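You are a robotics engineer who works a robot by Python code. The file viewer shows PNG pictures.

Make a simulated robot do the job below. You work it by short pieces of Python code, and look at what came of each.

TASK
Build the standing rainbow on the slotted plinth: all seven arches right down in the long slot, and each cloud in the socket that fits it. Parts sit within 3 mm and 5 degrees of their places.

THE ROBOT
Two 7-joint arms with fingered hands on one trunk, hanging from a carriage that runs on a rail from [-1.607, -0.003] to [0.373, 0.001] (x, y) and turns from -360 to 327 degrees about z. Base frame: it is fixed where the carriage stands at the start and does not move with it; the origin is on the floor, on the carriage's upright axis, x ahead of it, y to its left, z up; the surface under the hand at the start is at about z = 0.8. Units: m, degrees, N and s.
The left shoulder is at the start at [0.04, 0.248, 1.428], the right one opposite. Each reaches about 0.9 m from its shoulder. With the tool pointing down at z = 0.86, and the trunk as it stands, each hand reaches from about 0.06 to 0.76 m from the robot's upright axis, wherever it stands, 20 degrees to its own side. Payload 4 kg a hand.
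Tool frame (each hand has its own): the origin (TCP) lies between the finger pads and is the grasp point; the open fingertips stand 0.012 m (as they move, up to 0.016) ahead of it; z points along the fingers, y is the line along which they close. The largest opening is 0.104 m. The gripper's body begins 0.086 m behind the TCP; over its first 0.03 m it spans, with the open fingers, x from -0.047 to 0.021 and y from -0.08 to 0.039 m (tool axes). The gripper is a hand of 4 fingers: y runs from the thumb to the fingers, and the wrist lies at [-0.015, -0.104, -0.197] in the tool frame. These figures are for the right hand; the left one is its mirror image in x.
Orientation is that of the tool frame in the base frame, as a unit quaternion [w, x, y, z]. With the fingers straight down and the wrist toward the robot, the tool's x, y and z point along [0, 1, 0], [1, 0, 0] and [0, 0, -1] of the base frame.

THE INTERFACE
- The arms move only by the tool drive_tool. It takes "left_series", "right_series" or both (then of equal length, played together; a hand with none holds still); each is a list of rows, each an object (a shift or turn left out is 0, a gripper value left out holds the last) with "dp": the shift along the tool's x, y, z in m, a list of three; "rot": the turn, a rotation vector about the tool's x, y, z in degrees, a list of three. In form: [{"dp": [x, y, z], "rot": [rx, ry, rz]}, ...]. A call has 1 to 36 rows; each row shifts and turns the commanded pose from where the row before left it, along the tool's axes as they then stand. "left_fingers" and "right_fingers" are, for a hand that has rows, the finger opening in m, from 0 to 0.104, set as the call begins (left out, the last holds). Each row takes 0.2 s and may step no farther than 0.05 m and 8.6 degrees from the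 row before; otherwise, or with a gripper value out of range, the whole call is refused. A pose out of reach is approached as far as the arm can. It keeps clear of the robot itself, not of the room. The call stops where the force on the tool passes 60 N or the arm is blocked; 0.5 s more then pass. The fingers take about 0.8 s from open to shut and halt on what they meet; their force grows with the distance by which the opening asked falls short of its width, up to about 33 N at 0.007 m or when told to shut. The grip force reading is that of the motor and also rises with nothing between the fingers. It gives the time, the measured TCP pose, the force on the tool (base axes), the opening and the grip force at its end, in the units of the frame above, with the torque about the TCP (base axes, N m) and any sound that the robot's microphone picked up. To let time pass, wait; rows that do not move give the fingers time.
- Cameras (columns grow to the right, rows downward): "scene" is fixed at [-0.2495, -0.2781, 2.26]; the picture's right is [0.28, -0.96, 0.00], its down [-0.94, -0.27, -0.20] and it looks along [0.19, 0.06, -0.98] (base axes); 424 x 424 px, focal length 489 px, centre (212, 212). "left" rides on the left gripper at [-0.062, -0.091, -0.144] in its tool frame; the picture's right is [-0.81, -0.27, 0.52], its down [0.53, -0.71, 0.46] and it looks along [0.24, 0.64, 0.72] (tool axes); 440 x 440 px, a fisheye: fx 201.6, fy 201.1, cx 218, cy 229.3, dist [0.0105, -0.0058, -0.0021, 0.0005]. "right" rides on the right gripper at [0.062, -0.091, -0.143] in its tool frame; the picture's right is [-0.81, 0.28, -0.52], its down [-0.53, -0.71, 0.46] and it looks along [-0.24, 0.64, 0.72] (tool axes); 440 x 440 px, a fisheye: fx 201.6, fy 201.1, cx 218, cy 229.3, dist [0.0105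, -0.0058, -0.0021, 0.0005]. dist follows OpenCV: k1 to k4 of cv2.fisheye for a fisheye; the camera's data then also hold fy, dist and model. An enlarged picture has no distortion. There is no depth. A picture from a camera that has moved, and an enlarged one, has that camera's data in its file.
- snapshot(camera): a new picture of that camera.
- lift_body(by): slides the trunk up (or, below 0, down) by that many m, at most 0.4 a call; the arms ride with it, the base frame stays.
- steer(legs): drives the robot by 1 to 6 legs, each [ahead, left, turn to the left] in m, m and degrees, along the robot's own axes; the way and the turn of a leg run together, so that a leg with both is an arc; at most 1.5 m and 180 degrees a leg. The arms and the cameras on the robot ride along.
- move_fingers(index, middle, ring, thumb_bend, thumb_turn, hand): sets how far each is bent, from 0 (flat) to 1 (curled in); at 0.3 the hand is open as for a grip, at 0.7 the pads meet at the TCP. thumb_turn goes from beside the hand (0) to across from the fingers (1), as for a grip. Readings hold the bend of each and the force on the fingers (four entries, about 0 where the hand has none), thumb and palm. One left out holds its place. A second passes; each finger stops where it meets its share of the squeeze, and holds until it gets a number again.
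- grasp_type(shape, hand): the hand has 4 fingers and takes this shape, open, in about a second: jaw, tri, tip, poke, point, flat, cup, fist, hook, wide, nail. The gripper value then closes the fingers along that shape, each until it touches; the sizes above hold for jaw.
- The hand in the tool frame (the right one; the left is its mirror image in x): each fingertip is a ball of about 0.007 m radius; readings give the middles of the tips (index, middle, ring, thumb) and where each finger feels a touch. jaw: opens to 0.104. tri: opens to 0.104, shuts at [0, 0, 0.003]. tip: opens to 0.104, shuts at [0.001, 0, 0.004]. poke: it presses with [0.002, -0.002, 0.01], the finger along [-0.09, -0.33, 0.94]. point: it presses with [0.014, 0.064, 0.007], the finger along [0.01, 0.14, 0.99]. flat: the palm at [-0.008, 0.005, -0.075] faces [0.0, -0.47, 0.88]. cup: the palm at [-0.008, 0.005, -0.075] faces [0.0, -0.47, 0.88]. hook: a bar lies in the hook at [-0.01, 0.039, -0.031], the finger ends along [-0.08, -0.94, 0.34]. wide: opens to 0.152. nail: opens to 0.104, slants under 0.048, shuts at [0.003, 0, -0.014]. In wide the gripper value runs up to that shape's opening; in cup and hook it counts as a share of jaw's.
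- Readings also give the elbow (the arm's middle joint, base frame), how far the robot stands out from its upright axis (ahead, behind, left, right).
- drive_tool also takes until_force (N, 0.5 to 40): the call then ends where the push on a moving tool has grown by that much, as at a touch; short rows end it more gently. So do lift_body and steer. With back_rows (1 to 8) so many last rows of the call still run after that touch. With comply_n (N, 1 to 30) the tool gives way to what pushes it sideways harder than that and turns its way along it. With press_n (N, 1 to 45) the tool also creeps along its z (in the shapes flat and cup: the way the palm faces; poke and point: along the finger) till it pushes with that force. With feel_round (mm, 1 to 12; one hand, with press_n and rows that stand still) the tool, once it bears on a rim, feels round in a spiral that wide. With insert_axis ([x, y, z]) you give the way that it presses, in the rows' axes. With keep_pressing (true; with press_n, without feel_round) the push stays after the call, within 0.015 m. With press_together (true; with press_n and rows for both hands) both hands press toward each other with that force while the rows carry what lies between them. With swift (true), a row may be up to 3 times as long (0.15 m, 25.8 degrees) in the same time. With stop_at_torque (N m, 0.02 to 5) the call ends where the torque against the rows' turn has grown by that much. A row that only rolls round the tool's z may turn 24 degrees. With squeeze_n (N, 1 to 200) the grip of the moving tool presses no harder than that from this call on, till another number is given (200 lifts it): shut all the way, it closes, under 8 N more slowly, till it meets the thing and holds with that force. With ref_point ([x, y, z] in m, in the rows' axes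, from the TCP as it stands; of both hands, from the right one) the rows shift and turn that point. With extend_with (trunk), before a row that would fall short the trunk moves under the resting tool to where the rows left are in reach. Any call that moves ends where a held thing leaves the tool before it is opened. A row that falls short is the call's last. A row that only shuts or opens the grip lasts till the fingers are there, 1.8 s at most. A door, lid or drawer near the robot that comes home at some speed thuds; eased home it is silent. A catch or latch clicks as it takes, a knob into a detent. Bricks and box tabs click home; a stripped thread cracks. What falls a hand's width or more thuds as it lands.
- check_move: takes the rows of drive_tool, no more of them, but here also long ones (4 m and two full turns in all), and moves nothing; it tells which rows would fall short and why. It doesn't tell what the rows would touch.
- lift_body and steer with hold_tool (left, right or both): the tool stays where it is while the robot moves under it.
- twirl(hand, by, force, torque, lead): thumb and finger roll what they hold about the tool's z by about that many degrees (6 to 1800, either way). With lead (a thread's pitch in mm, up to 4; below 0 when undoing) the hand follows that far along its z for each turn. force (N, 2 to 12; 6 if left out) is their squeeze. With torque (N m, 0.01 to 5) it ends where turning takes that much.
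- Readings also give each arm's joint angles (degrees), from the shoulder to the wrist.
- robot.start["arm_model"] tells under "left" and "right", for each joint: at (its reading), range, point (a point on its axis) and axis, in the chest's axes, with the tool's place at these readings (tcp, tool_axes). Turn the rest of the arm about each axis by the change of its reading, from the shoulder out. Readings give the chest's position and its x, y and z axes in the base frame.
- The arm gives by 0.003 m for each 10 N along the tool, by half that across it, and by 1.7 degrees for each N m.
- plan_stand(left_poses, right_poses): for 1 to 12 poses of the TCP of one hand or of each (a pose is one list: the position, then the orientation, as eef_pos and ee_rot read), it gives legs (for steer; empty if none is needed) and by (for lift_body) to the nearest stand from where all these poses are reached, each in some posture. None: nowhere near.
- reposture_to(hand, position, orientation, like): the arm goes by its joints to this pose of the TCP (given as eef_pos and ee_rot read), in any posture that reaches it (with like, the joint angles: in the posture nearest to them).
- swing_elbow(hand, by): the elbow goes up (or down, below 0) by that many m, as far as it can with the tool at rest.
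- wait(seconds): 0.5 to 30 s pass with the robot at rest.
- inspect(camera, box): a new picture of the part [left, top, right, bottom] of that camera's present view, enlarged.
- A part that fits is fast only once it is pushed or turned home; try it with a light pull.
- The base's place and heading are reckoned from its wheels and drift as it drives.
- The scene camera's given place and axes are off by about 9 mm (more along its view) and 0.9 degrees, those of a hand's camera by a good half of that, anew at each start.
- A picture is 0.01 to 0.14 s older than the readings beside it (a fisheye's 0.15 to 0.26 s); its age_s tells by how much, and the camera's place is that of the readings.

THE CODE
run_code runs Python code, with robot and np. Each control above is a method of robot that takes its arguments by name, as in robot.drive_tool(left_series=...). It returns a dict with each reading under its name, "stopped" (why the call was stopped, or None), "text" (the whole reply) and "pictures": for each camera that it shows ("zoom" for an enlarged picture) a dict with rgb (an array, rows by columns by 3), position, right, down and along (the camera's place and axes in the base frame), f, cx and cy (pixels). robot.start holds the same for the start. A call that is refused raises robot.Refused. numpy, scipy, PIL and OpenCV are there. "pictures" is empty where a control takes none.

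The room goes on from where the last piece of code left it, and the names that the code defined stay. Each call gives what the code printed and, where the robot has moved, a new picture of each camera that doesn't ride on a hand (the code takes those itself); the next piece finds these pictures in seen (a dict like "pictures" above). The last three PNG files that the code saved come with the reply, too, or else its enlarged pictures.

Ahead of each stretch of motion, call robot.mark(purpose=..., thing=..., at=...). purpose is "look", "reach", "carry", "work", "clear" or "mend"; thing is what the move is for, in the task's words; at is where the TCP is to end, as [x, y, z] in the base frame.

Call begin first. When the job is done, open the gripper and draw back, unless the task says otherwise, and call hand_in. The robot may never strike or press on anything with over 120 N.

Request:
begin()

```text
The code runs in /workdir/runs/start0.
time_s: 0.0
left_eef_pos: [0.507, -0.0188, 1.0804]
left_ee_rot: [0.0, 0.707, 0.707, 0.0]
left_force: [0.0, -0.3, -0.1]
left_moment: [0.01, 0.03, 0.0]
left_gripper_width: 0.1035
left_grasp_force: 0.1
left_shape: jaw
left_bend: [0.3, 0.3, 0.3, 0.3, 0.97]
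left_finger forces: [0.0, 0.1, 0.1, 0.0, 0.0, 0.0]
left_fingertips: [[-0.0058, 0.0575, 0.0031], [0.0106, 0.059, 0.0046], [0.0283, 0.0598, -0.0001], [-0.0009, -0.06, 0.0018]]
left_joint angles: [29.6, 8.2, -50.6, 103.8, -0.6, -92.8, 51.0]
left_elbow: [0.2164, 0.2713, 1.1563]
right_eef_pos: [0.293, -0.4419, 1.0905]
right_ee_rot: [0.0, 0.707, 0.707, 0.0]
right_force: [0.0, 0.1, 0.0]
right_moment: [-0.02, -0.02, 0.03]
right_gripper_width: 0.1035
right_grasp_force: 0.0
right_shape: jaw
right_bend: [0.3, 0.3, 0.3, 0.3, 0.97]
right_finger forces: [0.1, 0.1, 0.0, 0.0, 0.1, 0.0]
right_fingertips: [[0.0055, 0.0575, 0.0032], [-0.0107, 0.0591, 0.0048], [-0.028, 0.0589, 0.0001], [-0.0003, -0.0584, 0.0025]]
right_joint angles: [-49.9, 27.7, 43.9, 139.6, 51.4, -65.2, -2.8]
right_elbow: [-0.1607, -0.4156, 1.2349]
trunk travel left (down, up): [-0.55, 0.213]
robot x, y, heading: [0.0027, 0.0003, -0.1]
stands out: [0.583, 0.23, 0.34, 0.513]
chest position: [0.0004, 0.0002, 1.4283]
chest axes: [[1.0, 0.0, 0.0], [0.0, 1.0, 0.0], [0.0, 0.0, 1.0]]
at 0 s; pictures: scene
```

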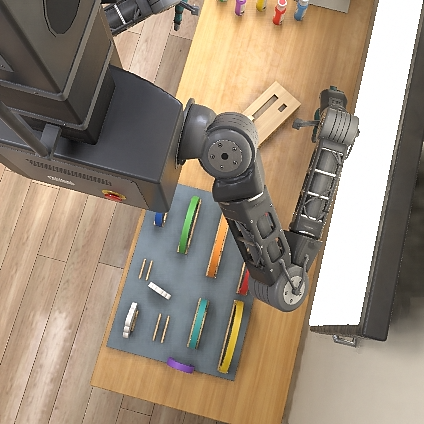

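```python
import numpy as np, cv2
from PIL import Image
print(robot.start.keys())
print(robot.start['arm_model'])
sc=robot.start['pictures']['scene']
print({k:v for k,v in sc.items() if k!='rgb'})
def save(p,name,s=1):
    im=Image.fromarray(p['rgb'] if isinstance(p,dict) else p)
    if s!=1: im=im.resize((int(im.width*s),int(im.height*s)),Image.LANCZOS)
    im.save(name)
r=robot.inspect(camera='scene',box=[90,170,300,400]); z=r['pictures']['zoom']; print(z['rgb'].shape,{k:v for k,v in z.items() if k!='rgb'}); save(z,'a.png',2)
L=robot.snapshot(camera='left')['pictures']['left']; save(L,'l.png',2)
R=robot.snapshot(camera='right')['pictures']['right']; save(R,'r.png',2)
print({k:v for k,v in L.items() if k!='rgb'})
print({k:v for k,v in R.items() if k!='rgb'})
```

```text
dict_keys(['stopped', 'text', 'time_s', 'left_eef_pos', 'left_ee_rot', 'left_force', 'left_moment', 'left_gripper_width', 'left_grasp_force', 'left_shape', 'left_bend', 'left_finger forces', 'left_fingertips', 'left_joint angles', 'left_elbow', 'right_eef_pos', 'right_ee_rot', 'right_force', 'right_moment', 'right_gripper_width', 'right_grasp_force', 'right_shape', 'right_bend', 'right_finger forces', 'right_fingertips', 'right_joint angles', 'right_elbow', 'trunk travel left (down, up)', 'robot x, y, heading', 'stands out', 'chest position', 'chest axes', 'pictures', 'arm_model'])
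{'left': {'at': [29.56, 8.18, -50.59, 103.76, -0.61, -92.76, 51.04], 'range': [[-66.0, 170.0], [-23.0, 147.0], [-147.0, 147.0], [2.0, 144.0], [-164.0, 164.0], [-115.0, 115.0], [-172.0, 172.0]], 'point': [[0.04, 0.1765, 0.0], [0.04, 0.2483, 0.0], [0.0875, 0.2621, -0.0838], [0.2171, 0.2709, -0.2727], [0.2893, 0.1822, -0.25], [0.4024, -0.0034, -0.1506], [0.4355, -0.0034, -0.1945]], 'axis': [[0.0, -1.0, 0.0], [0.8699, 0.0, 0.4933], [-0.4883, -0.1423, 0.861], [-0.6275, -0.6285, -0.4597], [-0.473, 0.7766, -0.416], [-0.6208, -0.6289, -0.468], [-0.6017, -0.0005, 0.7988]], 'slides': [False, False, False, False, False, False, False], 'tcp': [0.5068, -0.0183, -0.3478], 'tool_axes': [[-0.0005, 1.0, 0.0003], [1.0, 0.0005, -0.0002], [-0.0002, 0.0003, -1.0]]}, 'right': {'at': [-49.92, 27.66, 43.86, 139.6, 51.43, -65.22, -2.79], 'range': [[-66.0, 170.0], [-23.0, 147.0], [-147.0, 147.0], [2.0, 144.0], [-164.0, 164.0], [-115.0, 115.0], [-172.0, 172.0]], 'point': [[0.04, -0.1765, 0.0], [0.04, -0.2483, 0.0], [-0.026, -0.2935, -0.0555], [-0.1581, -0.4178, -0.1956], [-0.0451, -0.4464, -0.1913], [0.1883, -0.4569, -0.1409], [0.2214, -0.4569, -0.1848]], 'axis': [[0.0, -1.0, 0.0], [-0.6439, 0.0, 0.7651], [-0.6777, -0.4642, -0.5703], [-0.19, -0.6387, 0.7456], [0.9765, -0.0442, 0.211], [-0.0389, -0.9988, -0.0293], [0.6018, 0.0, -0.7987]], 'slides': [False, False, False, False, False, False, False], 'tcp': [0.2928, -0.4419, -0.3382], 'tool_axes': [[0.0001, 1.0, 0.0], [1.0, -0.0001, 0.0], [0.0, 0.0, -1.0]]}}
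{'position': array([-0.2495, -0.2781,  2.26  ]), 'right': array([ 0.2751, -0.9614,  0.    ]), 'down': array([-0.9415, -0.2694, -0.2023]), 'along': array([ 0.1945,  0.0556, -0.9793]), 'f': 488.8, 'cx': 212.0, 'cy': 212.0, 'age_s': 0.03}
(424, 424, 3) {'position': array([-0.2495, -0.2781,  2.26  ]), 'right': array([ 0.2751, -0.9614,  0.    ]), 'down': array([-0.9415, -0.2694, -0.2023]), 'along': array([ 0.1945,  0.0556, -0.9793]), 'f': 901.0, 'cx': 243.3, 'cy': 77.4, 'age_s': 0.03}
{'position': array([ 0.4161, -0.0809,  1.2243]), 'right': array([-0.2755, -0.8104, -0.5171]), 'down': array([-0.714 ,  0.5327, -0.4544]), 'along': array([ 0.6437,  0.244 , -0.7253]), 'f': 201.6, 'cx': 218.0, 'cy': 229.3, 'fy': 201.1, 'dist': array([ 0.0105, -0.0058, -0.0021,  0.0005]), 'model': 'fisheye', 'age_s': 0.233}
{'position': array([ 0.2004, -0.3799,  1.233 ]), 'right': array([ 0.275 , -0.8104,  0.5174]), 'down': array([-0.7147, -0.5322, -0.4538]), 'along': array([ 0.6431, -0.245 , -0.7255]), 'f': 201.6, 'cx': 218.0, 'cy': 229.3, 'fy': 201.1, 'dist': array([ 0.0105, -0.0058, -0.0021,  0.0005]), 'model': 'fisheye', 'age_s': 0.17}
at 0 s; pictures: a.png, l.png, r.png
```

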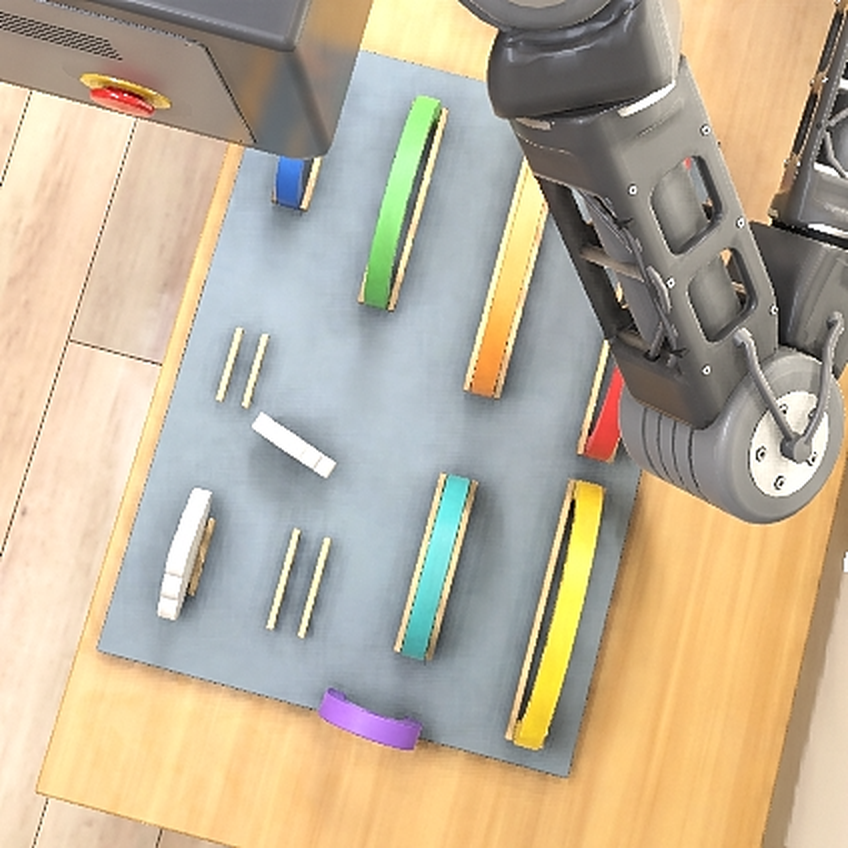

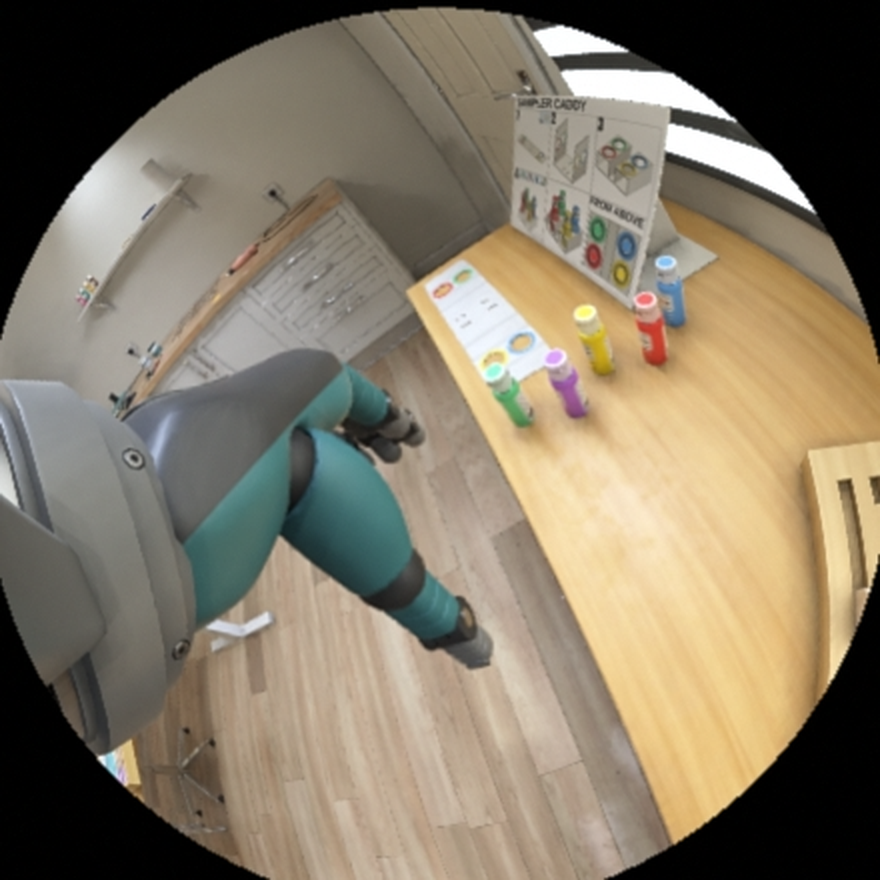

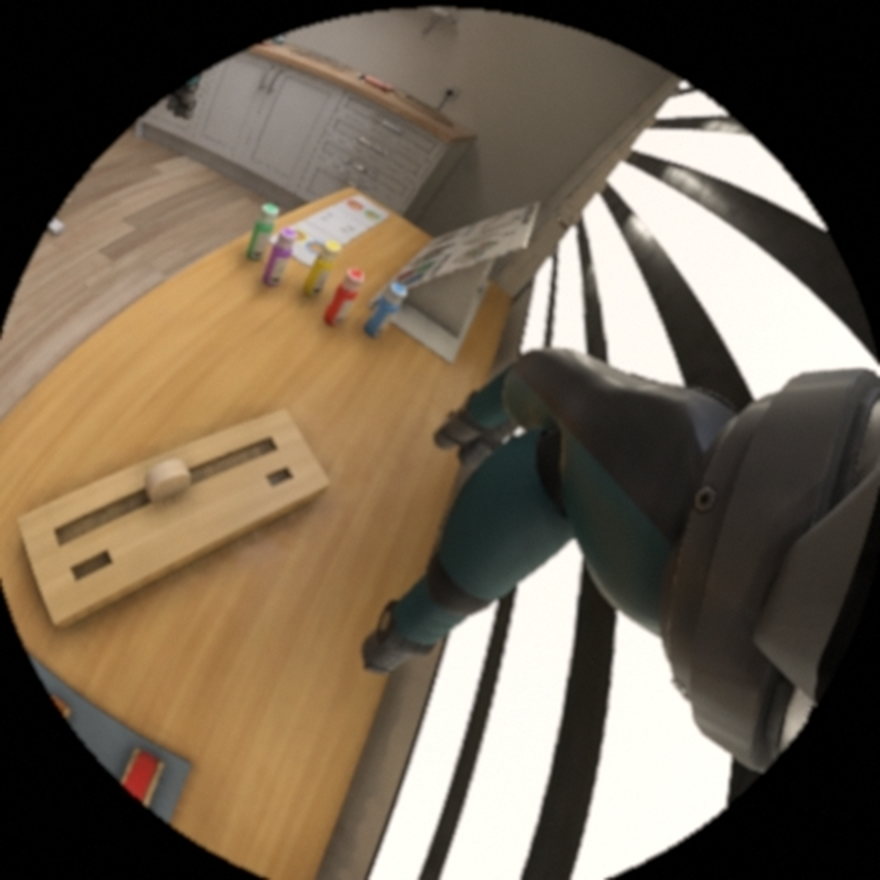

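```python
r=robot.inspect(camera='scene',box=[225,70,315,160]); z1=r['pictures']['zoom']; save(z1,'a.png',2)
r=robot.inspect(camera='right',box=[0,180,180,330]); z2=r['pictures']['zoom']; save(z2,'b.png',2); print(z2['rgb'].shape,{k:v for k,v in z2.items() if k!='rgb'})
r=robot.inspect(camera='scene',box=[105,270,215,380]); z3=r['pictures']['zoom']; save(z3,'c.png',2)
```

```text
(440, 440, 3) {'position': array([ 0.2004, -0.3799,  1.233 ]), 'right': array([ 0.275 , -0.8104,  0.5174]), 'down': array([-0.7147, -0.5322, -0.4538]), 'along': array([ 0.6431, -0.245 , -0.7255]), 'f': 170.1, 'cx': 364.6, 'cy': 75.1, 'age_s': 0.17}
at 0 s; pictures: a.png, b.png, c.png
```

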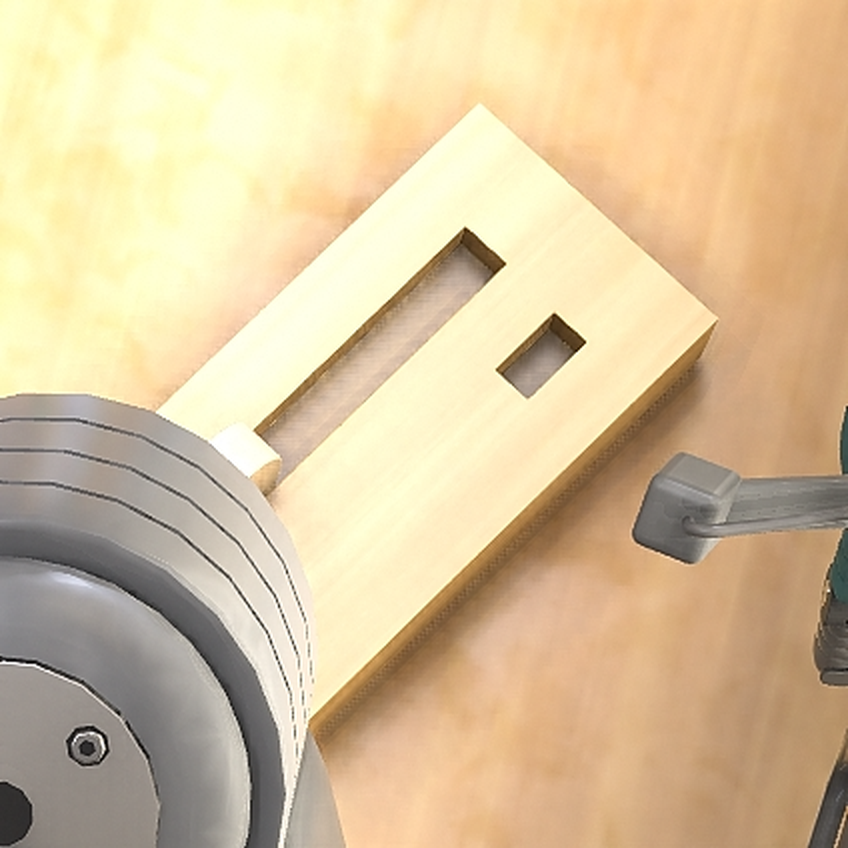

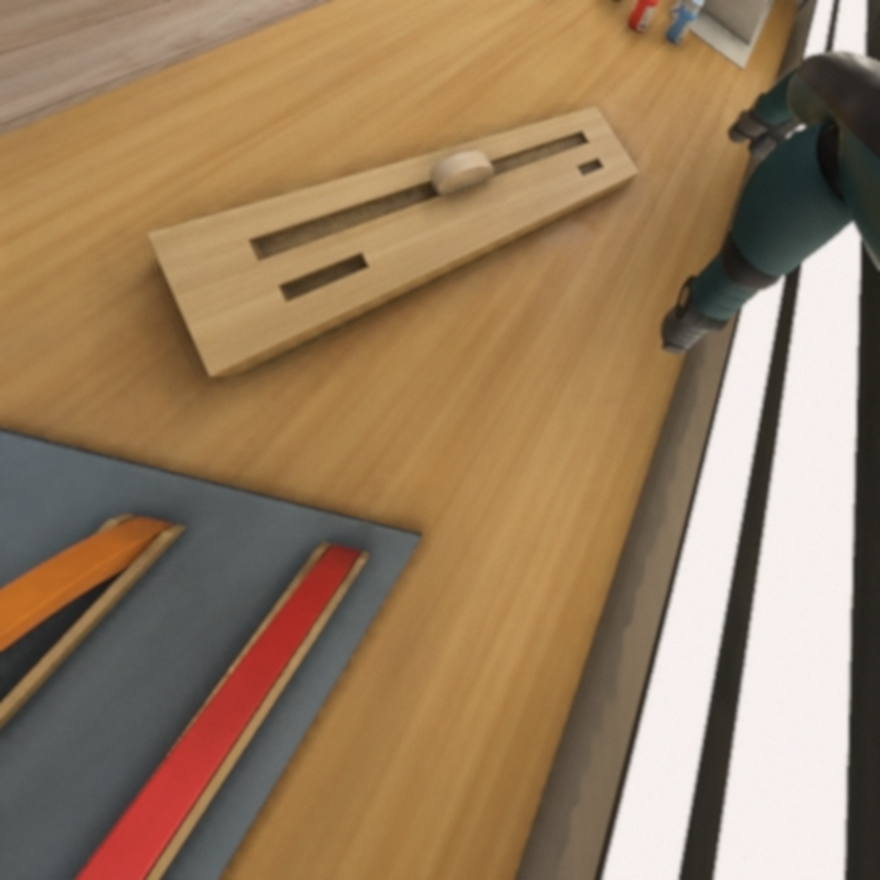

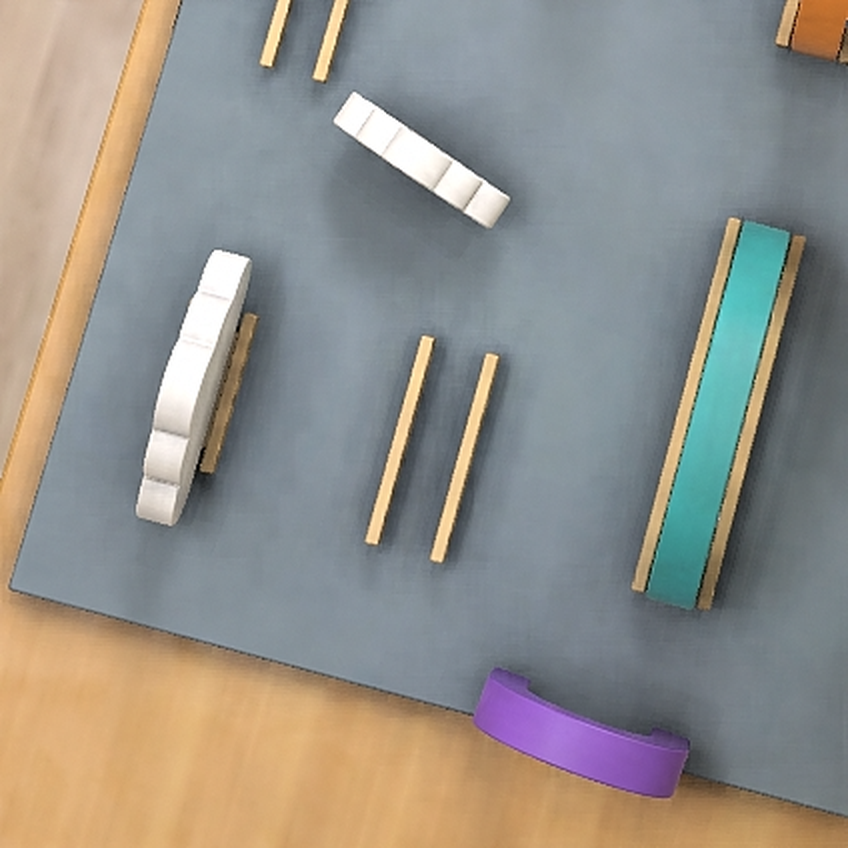

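```python
from scipy.spatial.transform import Rotation as Rot
def ray(p,u,v):
    if p.get('model')=='fisheye':
        K=np.array([[p['f'],0,p['cx']],[0,p['fy'],p['cy']],[0,0,1]])
        x=(u-p['cx'])/p['f']; y=(v-p['cy'])/p['fy']; td=np.hypot(x,y); th=td; k=p['dist']
        for _ in range(20):
            th=td/(1+k[0]*th**2+k[1]*th**4+k[2]*th**6+k[3]*th**8)
        s=np.sin(th)/max(td,1e-9); d=np.array([x*s,y*s,np.cos(th)])
    else:
        d=np.array([(u-p['cx'])/p['f'],(v-p['cy'])/p['f'],1.])
    w=d[0]*np.array(p['right'])+d[1]*np.array(p['down'])+d[2]*np.array(p['along'])
    return w/np.linalg.norm(w)
def onz(p,u,v,z):
    d=ray(p,u,v); o=np.array(p['position']); return o+d*(z-o[2])/d[2]
def proj(p,X):
    X=np.atleast_2d(X)-np.array(p['position']); x=X@np.array(p['right']); y=X@np.array(p['down']); z=X@np.array(p['along'])
    if p.get('model')=='fisheye':
        r=np.hypot(x,y); th=np.arctan2(r,z); k=p['dist']; td=th*(1+k[0]*th**2+k[1]*th**4+k[2]*th**6+k[3]*th**8)
        return np.c_[p['cx']+p['f']*td*x/np.maximum(r,1e-9),p['cy']+p['fy']*td*y/np.maximum(r,1e-9)]
    return np.c_[p['cx']+p['f']*x/z,p['cy']+p['f']*y/z]
def tri(obs):
    A=np.zeros((3,3));b=np.zeros(3)
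    for p,u,v in obs:
        d=ray(p,u,v);M=np.eye(3)-np.outer(d,d);A+=M;b+=M@np.array(p['position'])
    X=np.linalg.solve(A,b)
    return X,[np.linalg.norm(np.cross(X-np.array(p['position']),ray(p,u,v))) for p,u,v in obs]
np.set_printoptions(precision=4,suppress=True,linewidth=150)
def h(p,u,v): return (p,u/2-.25,v/2-.25)
print('plinth scene')
for n,uv in dict(c1=(480,102),c2=(718,321),s1=(465,227),s2=(506,264),k1=(553,313),k2=(586,343),k3=(528,399),k4=(496,370)).items():
    print(n,onz(*h(z1,*uv),0.825))
print('plinth right')
for n,uv in dict(c1=(597,105),c2=(638,172),c3=(211,376),c4=(149,235),s1=(583,132),s2=(588,141),s3=(258,260),s4=(250,239),K1=(279,286),K2=(286,302),K3=(369,266),K4=(362,252)).items():
    print(n,onz(*h(z2,*uv),0.825))
print(tri([h(z1,480,102),h(z2,597,105)]),tri([h(z1,718,321),h(z2,638,172)]))
print(tri([h(L,807,451),h(z2,597,105)]))
print('mat')
for n,uv in dict(matA=(98,650),matB=(568,777),tablecorner=(38,792),blueEnd=(290,208),green1=(430,105),green2=(376,308),orange2=(483,396),red2=(598,459),teal1=(458,478),teal2=(414,657),yel1=(588,483),yel2=(526,745),pur1=(330,695),pur2=(412,732),cl1a=(257,420),cl1b=(331,469),cl2a=(201,490),cl2b=(168,617)).items():
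    print(n,onz(*h(z,*uv),0.805))
print(onz(*h(z2,343,548),0.81),onz(*h(z2,150,520),0.81),onz(*h(z2,420,535),0.803))
```

```text
plinth scene
c1 [ 0.5002 -0.2746  0.825 ]
c2 [ 0.4456 -0.3706  0.825 ]
s1 [ 0.455 -0.281  0.825]
s2 [ 0.4459 -0.2975  0.825 ]
k1 [ 0.4332 -0.317   0.825 ]
k2 [ 0.4259 -0.3302  0.825 ]
k3 [ 0.4013 -0.3165  0.825 ]
k4 [ 0.4083 -0.3037  0.825 ]
plinth right
c1 [ 0.498  -0.3127  0.825 ]
c2 [ 0.4398 -0.4072  0.825 ]
c3 [ 0.1443 -0.2364  0.825 ]
c4 [ 0.1996 -0.1413  0.825 ]
s1 [ 0.4494 -0.3208  0.825 ]
s2 [ 0.4417 -0.3325  0.825 ]
s3 [ 0.2087 -0.1982  0.825 ]
s4 [ 0.2185 -0.1829  0.825 ]
K1 [ 0.199  -0.2217  0.825 ]
K2 [ 0.1919 -0.2334  0.825 ]
K3 [ 0.2316 -0.2559  0.825 ]
K4 [ 0.2386 -0.2441  0.825 ]
(array([ 0.5697, -0.2845,  0.7114]), [np.float64(0.013648672978558317), np.float64(0.0136486729785584)]) (array([ 0.4733, -0.3927,  0.7678]), [np.float64(0.01838574018963061), np.float64(0.018385740189630594)])
(array([ 0.5005, -0.3147,  0.8272]), [np.float64(0.003827393489984169), np.float64(0.003827393489984203)])
mat
matA [-0.423 -0.012  0.805]
matB [-0.4131 -0.3898  0.805 ]
tablecorner [-0.5357 -0.0011  0.805 ]
blueEnd [-0.0474 -0.0523  0.805 ]
green1 [ 0.0674 -0.1383  0.805 ]
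green2 [-0.1068 -0.1437  0.805 ]
orange2 [-0.151  -0.2466  0.805 ]
red2 [-0.1738 -0.3484  0.805 ]
teal1 [-0.2188 -0.2453  0.805 ]
teal2 [-0.3602 -0.2506  0.805 ]
yel1 [-0.1941 -0.3457  0.805 ]
yel2 [-0.3993 -0.3523  0.805 ]
pur1 [-0.4055 -0.1959  0.805 ]
pur2 [-0.4143 -0.2649  0.805 ]
cl1a [-0.2191 -0.078   0.805 ]
cl1b [-0.2398 -0.1462  0.805 ]
cl2a [-0.2839 -0.0517  0.805 ]
cl2b [-0.3842 -0.0568  0.805 ]
[ 0.0847 -0.3674  0.81  ] [ 0.0793 -0.2675  0.81  ] [ 0.0961 -0.4072  0.803 ]
at 0 s; pictures: none, as the robot has not moved
```

```python
print('table back edge',[onz(*h(R,*uv),0.8) for uv in [(318,878),(360,750),(385,690),(480,385),(508,300)]])
print('front edge',[onz(*h(R,*uv),0.8) for uv in [(5,425),(150,300),(350,187)]])
print('scene back edge',[onz(sc,*uv,0.8) for uv in [(283,423),(300,340),(376,0)]])
print('bottles',[onz(*h(R,*uv),0.8) for uv in [(254,258),(272,282),(314,292),(334,321),(372,332),(455,360),(375,305)]])
for uv in [(368,878),(440,640),(522,350)]:
    d=ray(*h(R,*uv)); print('sill ray',d)
r=robot.inspect(camera='scene',box=[260,200,424,364]); save(r['pictures']['zoom'],'a.png',2)
r=robot.inspect(camera='scene',box=[0,0,424,424]); save(r['pictures']['zoom'],'b.png',2)
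r=robot.inspect(camera='right',box=[120,240,320,440]); save(r['pictures']['zoom'],'c.png',2)
```

```text
table back edge [array([ 0.0124, -0.5697,  0.8   ]), array([ 0.1801, -0.5633,  0.8   ]), array([ 0.2557, -0.5671,  0.8   ]), array([ 0.7987, -0.5536,  0.8   ]), array([ 1.1889, -0.5523,  0.8   ])]
front edge [array([ 0.2663, -0.0258,  0.8   ]), array([ 0.5383, -0.0352,  0.8   ]), array([ 1.2216, -0.0279,  0.8   ])]
scene back edge [array([-0.4849, -0.5523,  0.8   ]), array([-0.2531, -0.544 ,  0.8   ]), array([ 0.8889, -0.5239,  0.8   ])]
bottles [array([ 0.7418, -0.0839,  0.8   ]), array([ 0.7125, -0.1471,  0.8   ]), array([ 0.7498, -0.2126,  0.8   ]), array([ 0.7139, -0.2756,  0.8   ]), array([ 0.7448, -0.3371,  0.8   ]), array([ 0.8168, -0.4899,  0.8   ]), array([ 0.8161, -0.3094,  0.8   ])]
sill ray [-0.3328 -0.4643 -0.8207]
sill ray [ 0.2715 -0.4585 -0.8462]
sill ray [ 0.8524 -0.2576 -0.455 ]
at 0 s; pictures: a.png, b.png, c.png
```

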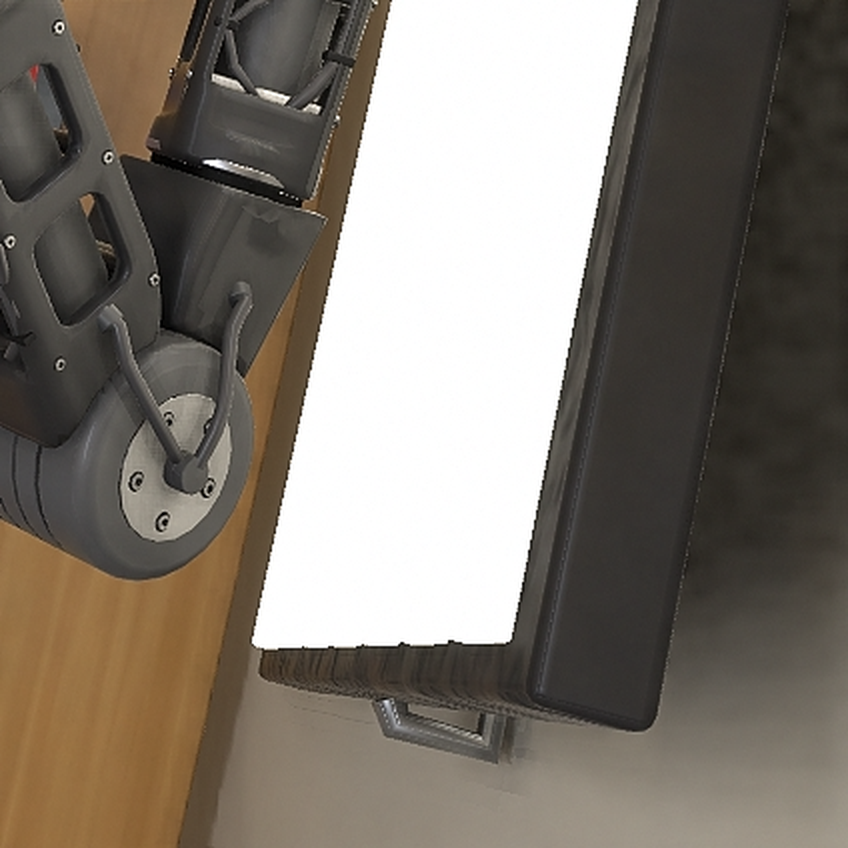

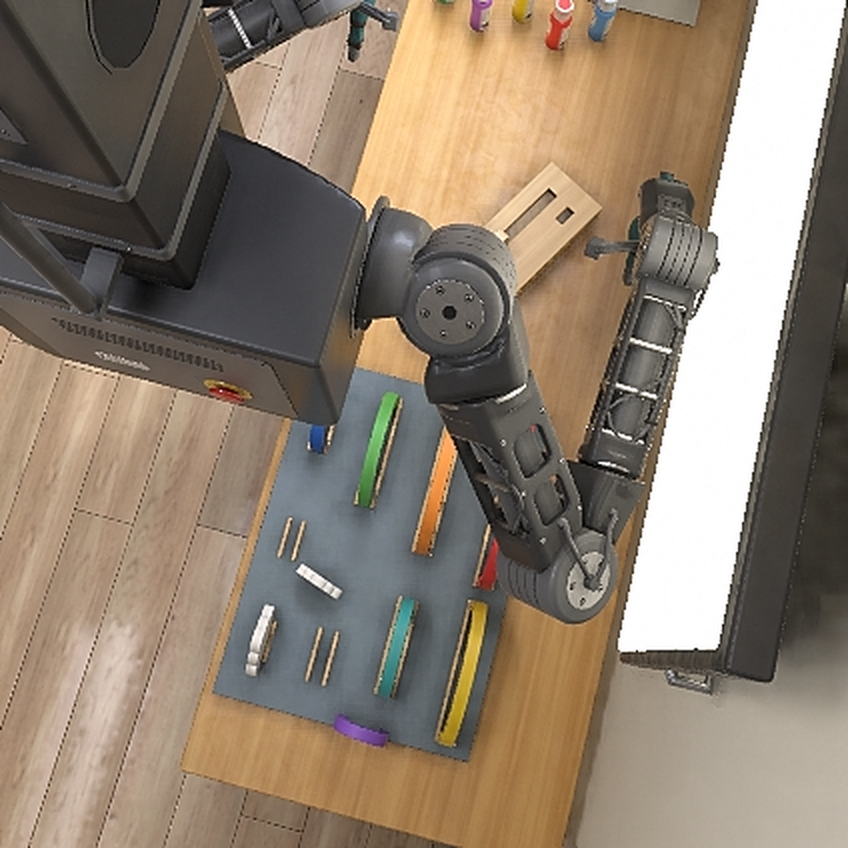

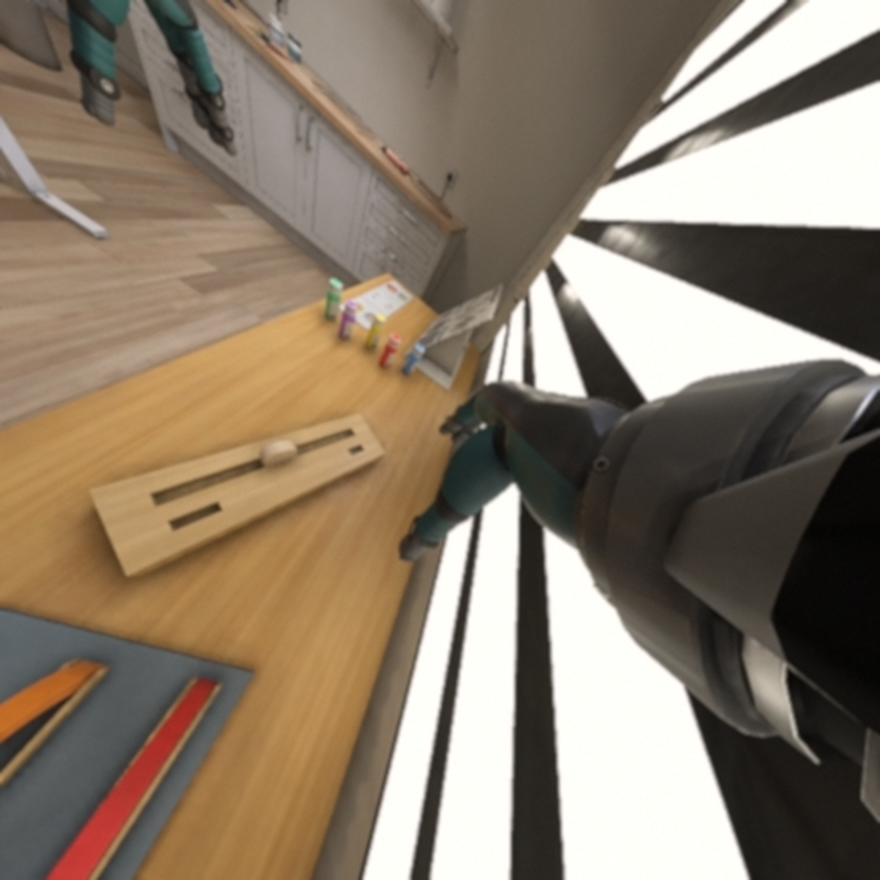

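```python
from scipy.optimize import least_squares
AM=robot.start['arm_model']
def fk(hand,q):
    m=AM[hand]; Rm=np.eye(3); t=np.zeros(3); pts=[]
    for i in range(7):
        p=np.array(m['point'][i]); a=np.array(m['axis'][i]); a=a/np.linalg.norm(a)
        pts.append(Rm@p+t)
        Ri=Rot.from_rotvec(a*np.radians(q[i]-m['at'][i])).as_matrix()
        t=t+Rm@(p-Ri@p); Rm=Rm@Ri
    return Rm@np.array(m['tcp'])+t, Rm@np.array(m['tool_axes']).T, np.array(pts)
def Rdown(az):
    # tool z down, tool y at world azimuth az (deg)
    a=np.radians(az); y=np.array([np.cos(a),np.sin(a),0]); z=np.array([0,0,-1.]); return np.c_[np.cross(y,z),y,z]
def quat(Rm):
    q=Rot.from_matrix(Rm).as_quat(); return [float(q[3]),float(q[0]),float(q[1]),float(q[2])]
def ik(hand,p,Rm,q0):
    rg=np.array(AM[hand]['range']); mid=rg.mean(1); half=(rg[:,1]-rg[:,0])/2
    def f(q):
        P,Q,_=fk(hand,q)
        return np.r_[(P-p)*1000,Rot.from_matrix(Q@Rm.T).as_rotvec()*200,((q-mid)/half)**4*0.5]
    s=least_squares(f,np.clip(q0,rg[:,0]+1,rg[:,1]-1),bounds=(rg[:,0],rg[:,1]))
    return s.x,np.linalg.norm(s.fun[:6]),np.min(np.minimum(s.x-rg[:,0],rg[:,1]-s.x))
T=dict(purple=((-0.41,-0.25,0.845),-187),blue=((0.005,-0.07,0.86),-90),blueUp=((0.005,-0.07,0.98),-90),teal=((-0.29,-0.27,0.875),-90),green=((-0.02,-0.165,0.89),-90),greenUp=((-0.02,-0.165,1.0),-90),yellow=((-0.297,-0.37,0.905),-90),red=((-0.045,-0.367,0.935),-90),cl1=((-0.23,-0.135,0.86),-197),cl2=((-0.334,-0.075,0.87),-90),
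 pl0=((0.33,-0.259,0.85),-120),pl1=((0.33,-0.259,1.08),-120),sk=((0.40,-0.336,0.87),-120))
for bx,hd,up in [(0.2,-90,0.0),(0.2,-90,0.08),(0.26,-90,0.06),(0.2,-80,0.08)]:
    print(bx,hd,up); Rb=Rot.from_euler('z',hd,degrees=True).as_matrix(); o=np.array([bx,0,1.4283+up])
    for n,(p,az) in T.items():
        q,e,m=ik('right',Rb.T@(np.array(p)-o),Rb.T@Rdown(az),np.array(AM['right']['at']))
        print('  ',n,np.round(q),round(e,2),round(m),np.round(Rb@fk('right',q)[2][3]+o,2))
print(robot.plan_stand(right_poses=[list(p)+quat(Rdown(az)) for p,az in list(T.values())[:12]])['text'])
print(tri([h(L,666,262),h(R,398,289)]),tri([h(L,646,300),h(R,354,275)]),tri([h(L,669,107),h(R,490,262)]))
```

```text
0.2 -90 0.0
   purple [-21.  12.  30.  94. -16. -70.  78.] 0.0 35 [-0.13  0.05  1.13]
   blue [-66. -23.  12. 119.  45. -30. -62.] 44.85 0 [0.07 0.22 1.28]
   blueUp [-66. -23.  14. 144.  29. -63. -39.] 91.31 0 [0.07 0.22 1.28]
   teal [-33.   6.  38. 106.  49. -53. -44.] 0.0 29 [-0.1   0.11  1.15]
   green [-13.  66. -72. 130. -38. -64. 100.] 0.0 14 [-0.33 -0.01  1.27]
   greenUp [-66. -23.   8. 144.  23. -46. -37.] 42.48 0 [0.07 0.22 1.28]
   yellow [-22.  16.  30. 101.  42. -56. -30.] 0.0 39 [-0.16  0.05  1.13]
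   red [  4.  63. -53. 124.   1. -57.  74.] 0.0 20 [-0.33 -0.07  1.26]
   cl1 [-46.   2.  12. 119. -27. -82. 106.] 0.0 20 [-0.07  0.17  1.18]
   cl2 [-41.  -6.  61. 102.  70. -64. -77.] 0.0 17 [-0.04  0.16  1.17]
   pl0 [  1. -10. -71.  74. -38. -92. 103.] 0.0 13 [ 0.04 -0.06  1.11]
   pl1 [ -15.  -22.  -66.  105.  -64. -108.   69.] 0.0 1 [0.1  0.02 1.14]
   sk [ 29. -23. -90.  51.  -4. -92. 116.] 1.56 0 [ 0.11 -0.18  1.18]
0.2 -90 0.08
   purple [-17.  15.  23.  76. -18. -59.  88.] 0.0 38 [-0.15  0.02  1.2 ]
   blue [-20.  50. -77. 105. -56. -61. 113.] 0.0 39 [-0.28  0.03  1.29]
   blueUp [-66. -23.  13. 128.  36. -42. -51.] 65.36 0 [0.07 0.22 1.36]
   teal [-30.  10.  32.  90.  54. -42. -51.] 0.0 33 [-0.12  0.09  1.22]
   green [-14.  57. -70. 114. -42. -56. 103.] 0.0 30 [-0.3  -0.    1.31]
   greenUp [-66. -23.   6. 136.  19. -36. -37.] 7.89 0 [0.08 0.22 1.36]
   yellow [-19.  18.  24.  87.  46. -44. -35.] 0.0 41 [-0.16  0.03  1.21]
   red [  1.  54. -54. 110.  -7. -49.  75.] 0.0 34 [-0.3  -0.06  1.3 ]
   cl1 [-40.   5.   8. 103. -28. -74. 114.] 0.0 26 [-0.08  0.15  1.24]
   cl2 [-37.  -2.  57.  86.  74. -56. -87.] 0.0 21 [-0.06  0.14  1.24]
   pl0 [  9. -14. -81.  52. -28. -83. 117.] 0.0 9 [ 0.06 -0.09  1.21]
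   pl1 [ -12.  -16.  -64.   98.  -56. -102.   79.] 0.0 7 [0.07 0.01 1.21]
   sk [ 24. -23. -90.  40.  -9. -76. 119.] 23.32 0 [ 0.11 -0.16  1.25]
0.26 -90 0.06
   purple [-13.  17.  32.  71. -16. -57.  78.] 0.0 40 [-0.1   0.    1.19]
   blue [-66. -13.  12. 110.  64. -16. -74.] 0.0 0 [0.08 0.24 1.33]
   blueUp [-66. -23.  25. 131.  50. -49. -59.] 52.31 0 [0.13 0.23 1.34]
   teal [-24.  11.  41.  86.  57. -50. -58.] 0.0 34 [-0.07  0.07  1.19]
   green [-14.  68. -71. 117. -43. -53. 111.] 0.0 27 [-0.28 -0.01  1.34]
   greenUp [-66. -19.  16. 139.  31. -40. -39.] 0.01 0 [0.11 0.23 1.34]
   yellow [-15.  20.  32.  82.  50. -50. -44.] 0.0 43 [-0.11  0.01  1.19]
   red [  1.  65. -54. 113.  -4. -43.  78.] 0.0 31 [-0.27 -0.06  1.33]
   cl1 [-40.   5.  18. 104. -23. -72. 104.] 0.0 26 [-0.02  0.14  1.22]
   cl2 [-29.   3.  67.  80.  68. -66. -88.] 0.0 26 [-0.03  0.11  1.2 ]
   pl0 [ -2.  -3. -68.  73. -40. -84. 106.] 0.0 20 [ 0.06 -0.04  1.17]
   pl1 [-20. -12. -60. 111. -61. -99.  70.] 0.0 11 [0.1  0.05 1.19]
   sk [ 21. -15. -83.  53. -16. -85. 114.] 0.0 8 [ 0.13 -0.15  1.2 ]
0.2 -80 0.08
   purple [-24.  10.  37.  79. -17. -56.  85.] 0.0 33 [-0.13  0.01  1.21]
   blue [ -66.  -23.   11.  102.   99.  -10. -110.] 7.31 0 [0.04 0.2  1.36]
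   blueUp [-66. -23.  17. 126.  38. -42. -44.] 89.81 0 [0.03 0.2  1.36]
   teal [-35.   3.  43.  91.  60. -42. -57.] 0.0 26 [-0.1   0.08  1.23]
   green [-19.  58. -71. 114. -46. -63. 115.] 0.0 30 [-0.3  -0.07  1.32]
   greenUp [-66. -23.  12. 135.  21. -38. -29.] 33.3 0 [0.04 0.2  1.36]
   yellow [-26.  10.  39.  90.  49. -46. -43.] 0.0 33 [-0.13  0.02  1.21]
   red [ -6.  64. -54. 115. -14. -51.  93.] 0.0 29 [-0.31 -0.13  1.34]
   cl1 [-47.   1.  14. 104. -25. -71. 118.] 0.0 19 [-0.09  0.13  1.27]
   cl2 [-38.  -8.  67.  82.  79. -58. -93.] 0.0 15 [-0.06  0.11  1.25]
   pl0 [  7. -10. -74.  59. -29. -87. 120.] 0.0 13 [ 0.05 -0.12  1.2 ]
   pl1 [ -14.  -15.  -58.  102.  -59. -103.   81.] 0.0 8 [ 0.06 -0.    1.21]
   sk [ 28. -23. -90.  35.  -2. -80. 125.] 3.61 0 [ 0.14 -0.19  1.26]
legs: []
by: 0.0
(array([ 0.7621, -0.3359,  0.8966]), [np.float64(0.006658908613301243), np.float64(0.006658908613301242)]) (array([ 0.7258, -0.2703,  0.8967]), [np.float64(0.0068526048345615344), np.float64(0.006852604834561571)]) (array([ 0.7771, -0.4216,  1.0465]), [np.float64(0.03177422271121488), np.float64(0.03177422271121497)])
at 0 s; pictures: scene
```

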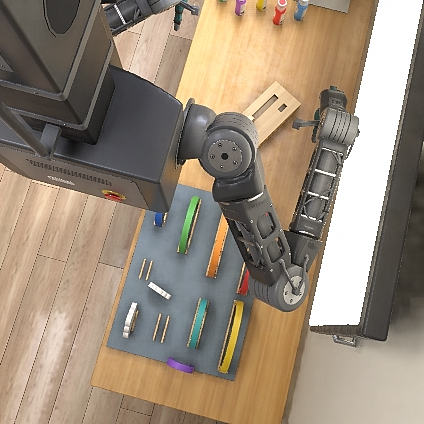

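```python
state=dict(robot.start)
def pose(hand,st=None):
    st=st or state
    q=st[hand+'_ee_rot']; return np.array(st[hand+'_eef_pos'],float),Rot.from_quat([q[1],q[2],q[3],q[0]]).as_matrix()
def rows_from(p0,R0,poses):
    rows=[]
    for p,Rm in poses:
        rows.append(dict(dp=[float(v) for v in R0.T@(np.array(p)-p0)],rot=[float(v) for v in Rot.from_matrix(R0.T@Rm).as_rotvec(degrees=True)]))
        p0,R0=np.array(p),Rm
    return rows
def test(bx,hd,up,seq,hand='right'):
    Rb=Rot.from_euler('z',hd,degrees=True).as_matrix(); o=np.array([bx,0,up])
    ps=[(Rb.T@(np.array(p)-o),Rb.T@Rdown(az)) for p,az in seq]
    r=robot.check_move(**{hand+'_series':rows_from(*pose(hand),ps)}); return r['text']
PL=(0.33,-0.259)
seqs=dict(
 purple=[((0.05,-0.3,1.09),-90),((-0.41,-0.25,0.97),-187),((-0.41,-0.25,0.845),-187),((-0.41,-0.25,1.0),-187),((*PL,1.0),-120),((*PL,0.85),-120),((*PL,0.95),-120),((0.005,-0.07,0.97),-90),((0.005,-0.07,0.86),-90),((0.005,-0.07,0.97),-90),((*PL,0.97),-120)],
 red=[((*PL,1.0),-120),((-0.045,-0.367,1.02),-90),((-0.045,-0.367,0.935),-90),((-0.045,-0.367,1.0),-90),((*PL,1.08),-120),((*PL,0.94),-120),((0.40,-0.336,0.87),-120),((0.215,-0.24,0.87),-120)],
 cl=[((*PL,1.0),-120),((-0.334,-0.075,1.0),-90),((-0.334,-0.075,0.87),-90),((-0.334,-0.075,1.0),-90),((0.215,-0.24,0.97),-120),((-0.23,-0.135,1.0),-197),((-0.23,-0.135,0.86),-197),((-0.23,-0.135,1.0),-197),((0.40,-0.336,0.97),-120)])
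for st in [(0.28,-90,0.0),(0.28,-90,0.07),(0.3,-100,0.05)]:
    for n,s in seqs.items():
        try: print(st,n,test(*st,s))
        except robot.Refused as e: print(st,n,'refused',e)
```

```text
(0.28, -90, 0.0) purple right hand would fall short: row 1, 2, 11 (row 1: joint 4 at its end (1 is at the shoulder); short by 0.177 m and 0.0 degrees; another posture of the arm reaches the last pose; with extend_with the robot looks for a place from which the rows are in reach)
right fingertips at the last pose, as now bent (base frame): [[0.312, 0.026, 0.966], [0.304, 0.011, 0.965], [0.296, -0.004, 0.969], [0.208, 0.079, 0.967]]
(0.28, -90, 0.0) red right hand would fall short: row 1, 2, 7 (row 1: joint 4 at its end (1 is at the shoulder); short by 0.468 m and 28.0 degrees; another posture of the arm reaches the last pose; with extend_with the robot looks for a place from which the rows are in reach)
right fingertips at the last pose, as now bent (base frame): [[0.293, -0.089, 0.866], [0.285, -0.104, 0.865], [0.277, -0.119, 0.869], [0.189, -0.036, 0.867]]
(0.28, -90, 0.0) cl right hand would fall short: row 1, 2, 5, 6, 7, 8, 9 (row 1: joint 4 at its end (1 is at the shoulder); short by 0.468 m and 28.0 degrees; the last pose is in reach with the trunk moved by 0.1 m; with extend_with the robot looks for a place from which the rows are in reach)
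right fingertips at the last pose, as now bent (base frame): [[0.389, 0.096, 0.966], [0.381, 0.081, 0.965], [0.373, 0.066, 0.969], [0.285, 0.149, 0.967]]
(0.28, -90, 0.07) purple right hand would fall short: row 1, 2 (row 1: joint 4 at its end (1 is at the shoulder); short by 0.168 m and 0.0 degrees; another posture of the arm reaches the last pose; with extend_with the robot looks for a place from which the rows are in reach)
right fingertips at the last pose, as now bent (base frame): [[0.312, 0.026, 0.896], [0.304, 0.011, 0.895], [0.296, -0.004, 0.899], [0.208, 0.079, 0.897]]
(0.28, -90, 0.07) red right hand would fall short: row 1, 2, 7 (row 1: joint 4 at its end (1 is at the shoulder); short by 0.478 m and 27.0 degrees; another posture of the arm reaches the last pose; with extend_with the robot looks for a place from which the rows are in reach)
right fingertips at the last pose, as now bent (base frame): [[0.293, -0.089, 0.796], [0.285, -0.104, 0.795], [0.277, -0.119, 0.799], [0.189, -0.036, 0.797]]
(0.28, -90, 0.07) cl right hand would fall short: row 1, 2, 5 (row 1: joint 4 at its end (1 is at the shoulder); short by 0.478 m and 27.0 degrees; another posture of the arm reaches the last pose; with extend_with the robot looks for a place from which the rows are in reach)
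right fingertips at the last pose, as now bent (base frame): [[0.389, 0.096, 0.896], [0.381, 0.081, 0.895], [0.373, 0.066, 0.899], [0.285, 0.149, 0.897]]
(0.3, -100, 0.05) purple right hand would fall short: row 1, 2 (row 1: joint 4 at its end (1 is at the shoulder); short by 0.19 m and 8.0 degrees; another posture of the arm reaches the last pose; with extend_with the robot looks for a place from which the rows are in reach)
right fingertips at the last pose, as now bent (base frame): [[0.306, 0.06, 0.916], [0.301, 0.044, 0.915], [0.295, 0.028, 0.919], [0.194, 0.095, 0.917]]
(0.3, -100, 0.05) red right hand would fall short: row 1, 2, 7 (row 1: joint 4 at its end (1 is at the shoulder); short by 0.498 m and 18.0 degrees; another posture of the arm reaches the last pose; with extend_with the robot looks for a place from which the rows are in reach)
right fingertips at the last pose, as now bent (base frame): [[0.308, -0.056, 0.816], [0.303, -0.073, 0.815], [0.297, -0.089, 0.819], [0.196, -0.022, 0.817]]
(0.3, -100, 0.05) cl right hand would fall short: row 1, 2, 5, 9 (row 1: joint 4 at its end (1 is at the shoulder); short by 0.498 m and 18.0 degrees; the last pose is in reach with the trunk moved by 0.05 m; with extend_with the robot looks for a place from which the rows are in reach)
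right fingertips at the last pose, as now bent (base frame): [[0.37, 0.143, 0.916], [0.365, 0.126, 0.915], [0.359, 0.11, 0.919], [0.258, 0.177, 0.917]]
at 0 s; pictures: scene
```

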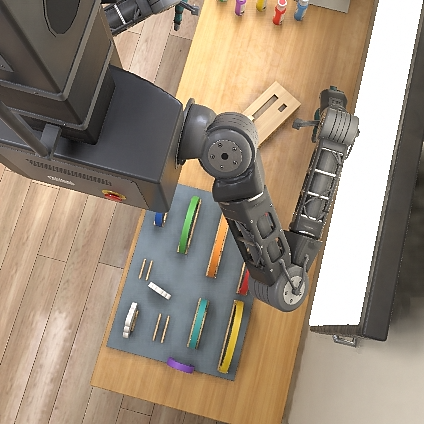

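```python
def test2(bx,hd,up,seq,lp=None):
    Rb=Rot.from_euler('z',hd,degrees=True).as_matrix(); o=np.array([bx,0,up])
    ps=[(np.array([0.3,-0.44,0.95]),Rdown(0)),(np.array([0.3,-0.25,0.93]),Rdown(0))]+[(Rb.T@(np.array(p)-o),Rb.T@Rdown(az)) for p,az in seq]
    lp=lp or ((0.55,-0.40,0.97),-150)
    pl=[(Rb.T@(np.array(lp[0])-o),Rb.T@Rdown(lp[1]))]*len(ps)
    r=robot.check_move(right_series=rows_from(*pose('right'),ps),left_series=rows_from(*pose('left'),pl)); return ' | '.join(l for l in r['text'].split('\n') if 'fingertips' not in l)
seqs['purple'][0]=((0.05,-0.3,1.0),-90)
for st in [(0.28,-90,0.03),(0.28,-90,0.08),(0.24,-90,0.1),(0.32,-90,0.08)]:
    for n,s in seqs.items():
        try: print(st,n,test2(*st,s,lp=((0.62,-0.38,0.99),-150)))
        except robot.Refused as e: print(st,n,'refused',e)
```

```text
(0.28, -90, 0.03) purple every row is in reach
(0.28, -90, 0.03) red right hand would fall short: row 9 (row 9: the arm would meet the robot's body; short by 0.017 m and 0.0 degrees; another posture of the arm reaches the last pose; with extend_with the robot looks for a place from which the rows are in reach)
(0.28, -90, 0.03) cl right hand would fall short: row 4, 5, 6, 7, 9, 10 (row 4: joint 4 at its end (1 is at the shoulder); short by 0.414 m and 18.0 degrees; the last pose is in reach with the trunk moved by 0.05 m; with extend_with the robot looks for a place from which the rows are in reach)
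(0.28, -90, 0.08) purple every row is in reach
(0.28, -90, 0.08) red right hand would fall short: row 9 (row 9: the arm would meet the robot's body; short by 0.036 m and 0.0 degrees; another posture of the arm reaches the last pose; with extend_with the robot looks for a place from which the rows are in reach)
(0.28, -90, 0.08) cl right hand would fall short: row 4, 5, 6, 7, 8 (row 4: joint 7 at its end (1 is at the shoulder); short by 0.06 m and 2.0 degrees; another posture of the arm reaches the last pose; with extend_with the robot looks for a place from which the rows are in reach)
(0.24, -90, 0.1) purple every row is in reach
(0.24, -90, 0.1) red right hand would fall short: row 9, 10 (row 9: the arm would meet the robot's body; short by 0.081 m and 0.0 degrees; another posture of the arm reaches the last pose; with extend_with the robot looks for a place from which the rows are in reach)
(0.24, -90, 0.1) cl right hand would fall short: row 4, 5, 6, 11 (row 4: joint 7 at its end (1 is at the shoulder); short by 0.022 m and 1.0 degrees; the last pose is in reach with the trunk moved by -0.4 m; with extend_with the robot looks for a place from which the rows are in reach)
(0.32, -90, 0.08) purple every row is in reach
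(0.32, -90, 0.08) red every row is in reach
(0.32, -90, 0.08) cl right hand would fall short: row 4, 5, 6, 7 (row 4: joint 7 at its end (1 is at the shoulder); short by 0.105 m and 4.0 degrees; another posture of the arm reaches the last pose; with extend_with the robot looks for a place from which the rows are in reach)
at 0 s; pictures: scene
```

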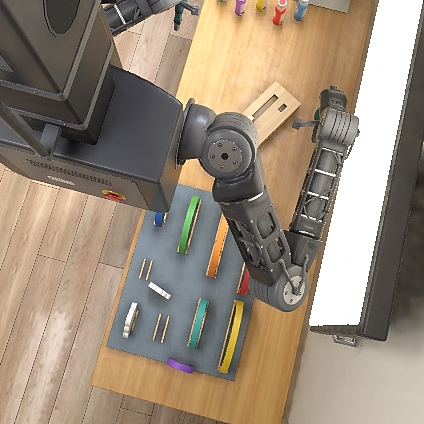

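```python
V=((0.0,-0.30,1.02),-105)
seqs=dict(
 purple=[V,((-0.41,-0.25,0.97),-187),((-0.41,-0.25,0.845),-187),((-0.41,-0.25,1.0),-187),V,((*PL,1.0),-120),((*PL,0.85),-120),((*PL,0.95),-120),((0.005,-0.07,0.95),-90),((0.005,-0.07,0.86),-90),((0.005,-0.07,0.95),-90),((*PL,0.97),-120)],
 yel=[V,((*PL,1.0),-120),V,((-0.297,-0.37,1.0),-90),((-0.297,-0.37,0.905),-90),((-0.297,-0.37,1.06),-90),((*PL,1.06),-120),((*PL,0.91),-120),((*PL,1.0),-120),((-0.02,-0.165,0.97),-90),((-0.02,-0.165,0.89),-90),((-0.02,-0.165,0.97),-90),((*PL,1.0),-120)],
 red=[V,((*PL,1.0),-120),((-0.045,-0.367,1.02),-90),((-0.045,-0.367,0.935),-90),((-0.045,-0.367,1.0),-90),((*PL,1.08),-120),((*PL,0.94),-120),((0.40,-0.336,0.87),-120),((0.215,-0.24,0.87),-120)],
 cl=[V,((*PL,1.0),-120),V,((-0.334,-0.075,0.97),-90),((-0.334,-0.075,0.87),-90),((-0.334,-0.075,0.97),-90),V,((0.215,-0.24,0.97),-120),V,((-0.23,-0.135,0.97),-197),((-0.23,-0.135,0.86),-197),((-0.23,-0.135,0.97),-197),V,((0.40,-0.336,0.97),-120),((0.40,-0.336,0.86),-120)])
for st in [(0.32,-90,0.04),(0.32,-90,0.08),(0.34,-90,0.06)]:
    for n,s in seqs.items():
        try: print(st,n,test2(*st,s,lp=((0.62,-0.38,0.99),-150)))
        except robot.Refused as e: print(st,n,'refused',e)
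```

```text
(0.32, -90, 0.04) purple every row is in reach
(0.32, -90, 0.04) yel right hand would fall short: row 9 (row 9: joint 4 at its end (1 is at the shoulder); short by 0.294 m and 14.0 degrees; another posture of the arm reaches the last pose; with extend_with the robot looks for a place from which the rows are in reach)
(0.32, -90, 0.04) red every row is in reach
(0.32, -90, 0.04) cl every row is in reach
(0.32, -90, 0.08) purple every row is in reach
(0.32, -90, 0.08) yel right hand would fall short: row 7, 8, 9, 10, 11, 12 (row 7: joint 1 at its end (1 is at the shoulder); short by 0.094 m and 0.0 degrees; another posture of the arm reaches the last pose; with extend_with the robot looks for a place from which the rows are in reach)
(0.32, -90, 0.08) red every row is in reach
(0.32, -90, 0.08) cl every row is in reach
(0.34, -90, 0.06) purple every row is in reach
(0.34, -90, 0.06) yel every row is in reach
(0.34, -90, 0.06) red every row is in reach
(0.34, -90, 0.06) cl every row is in reach
at 0 s; pictures: scene
```

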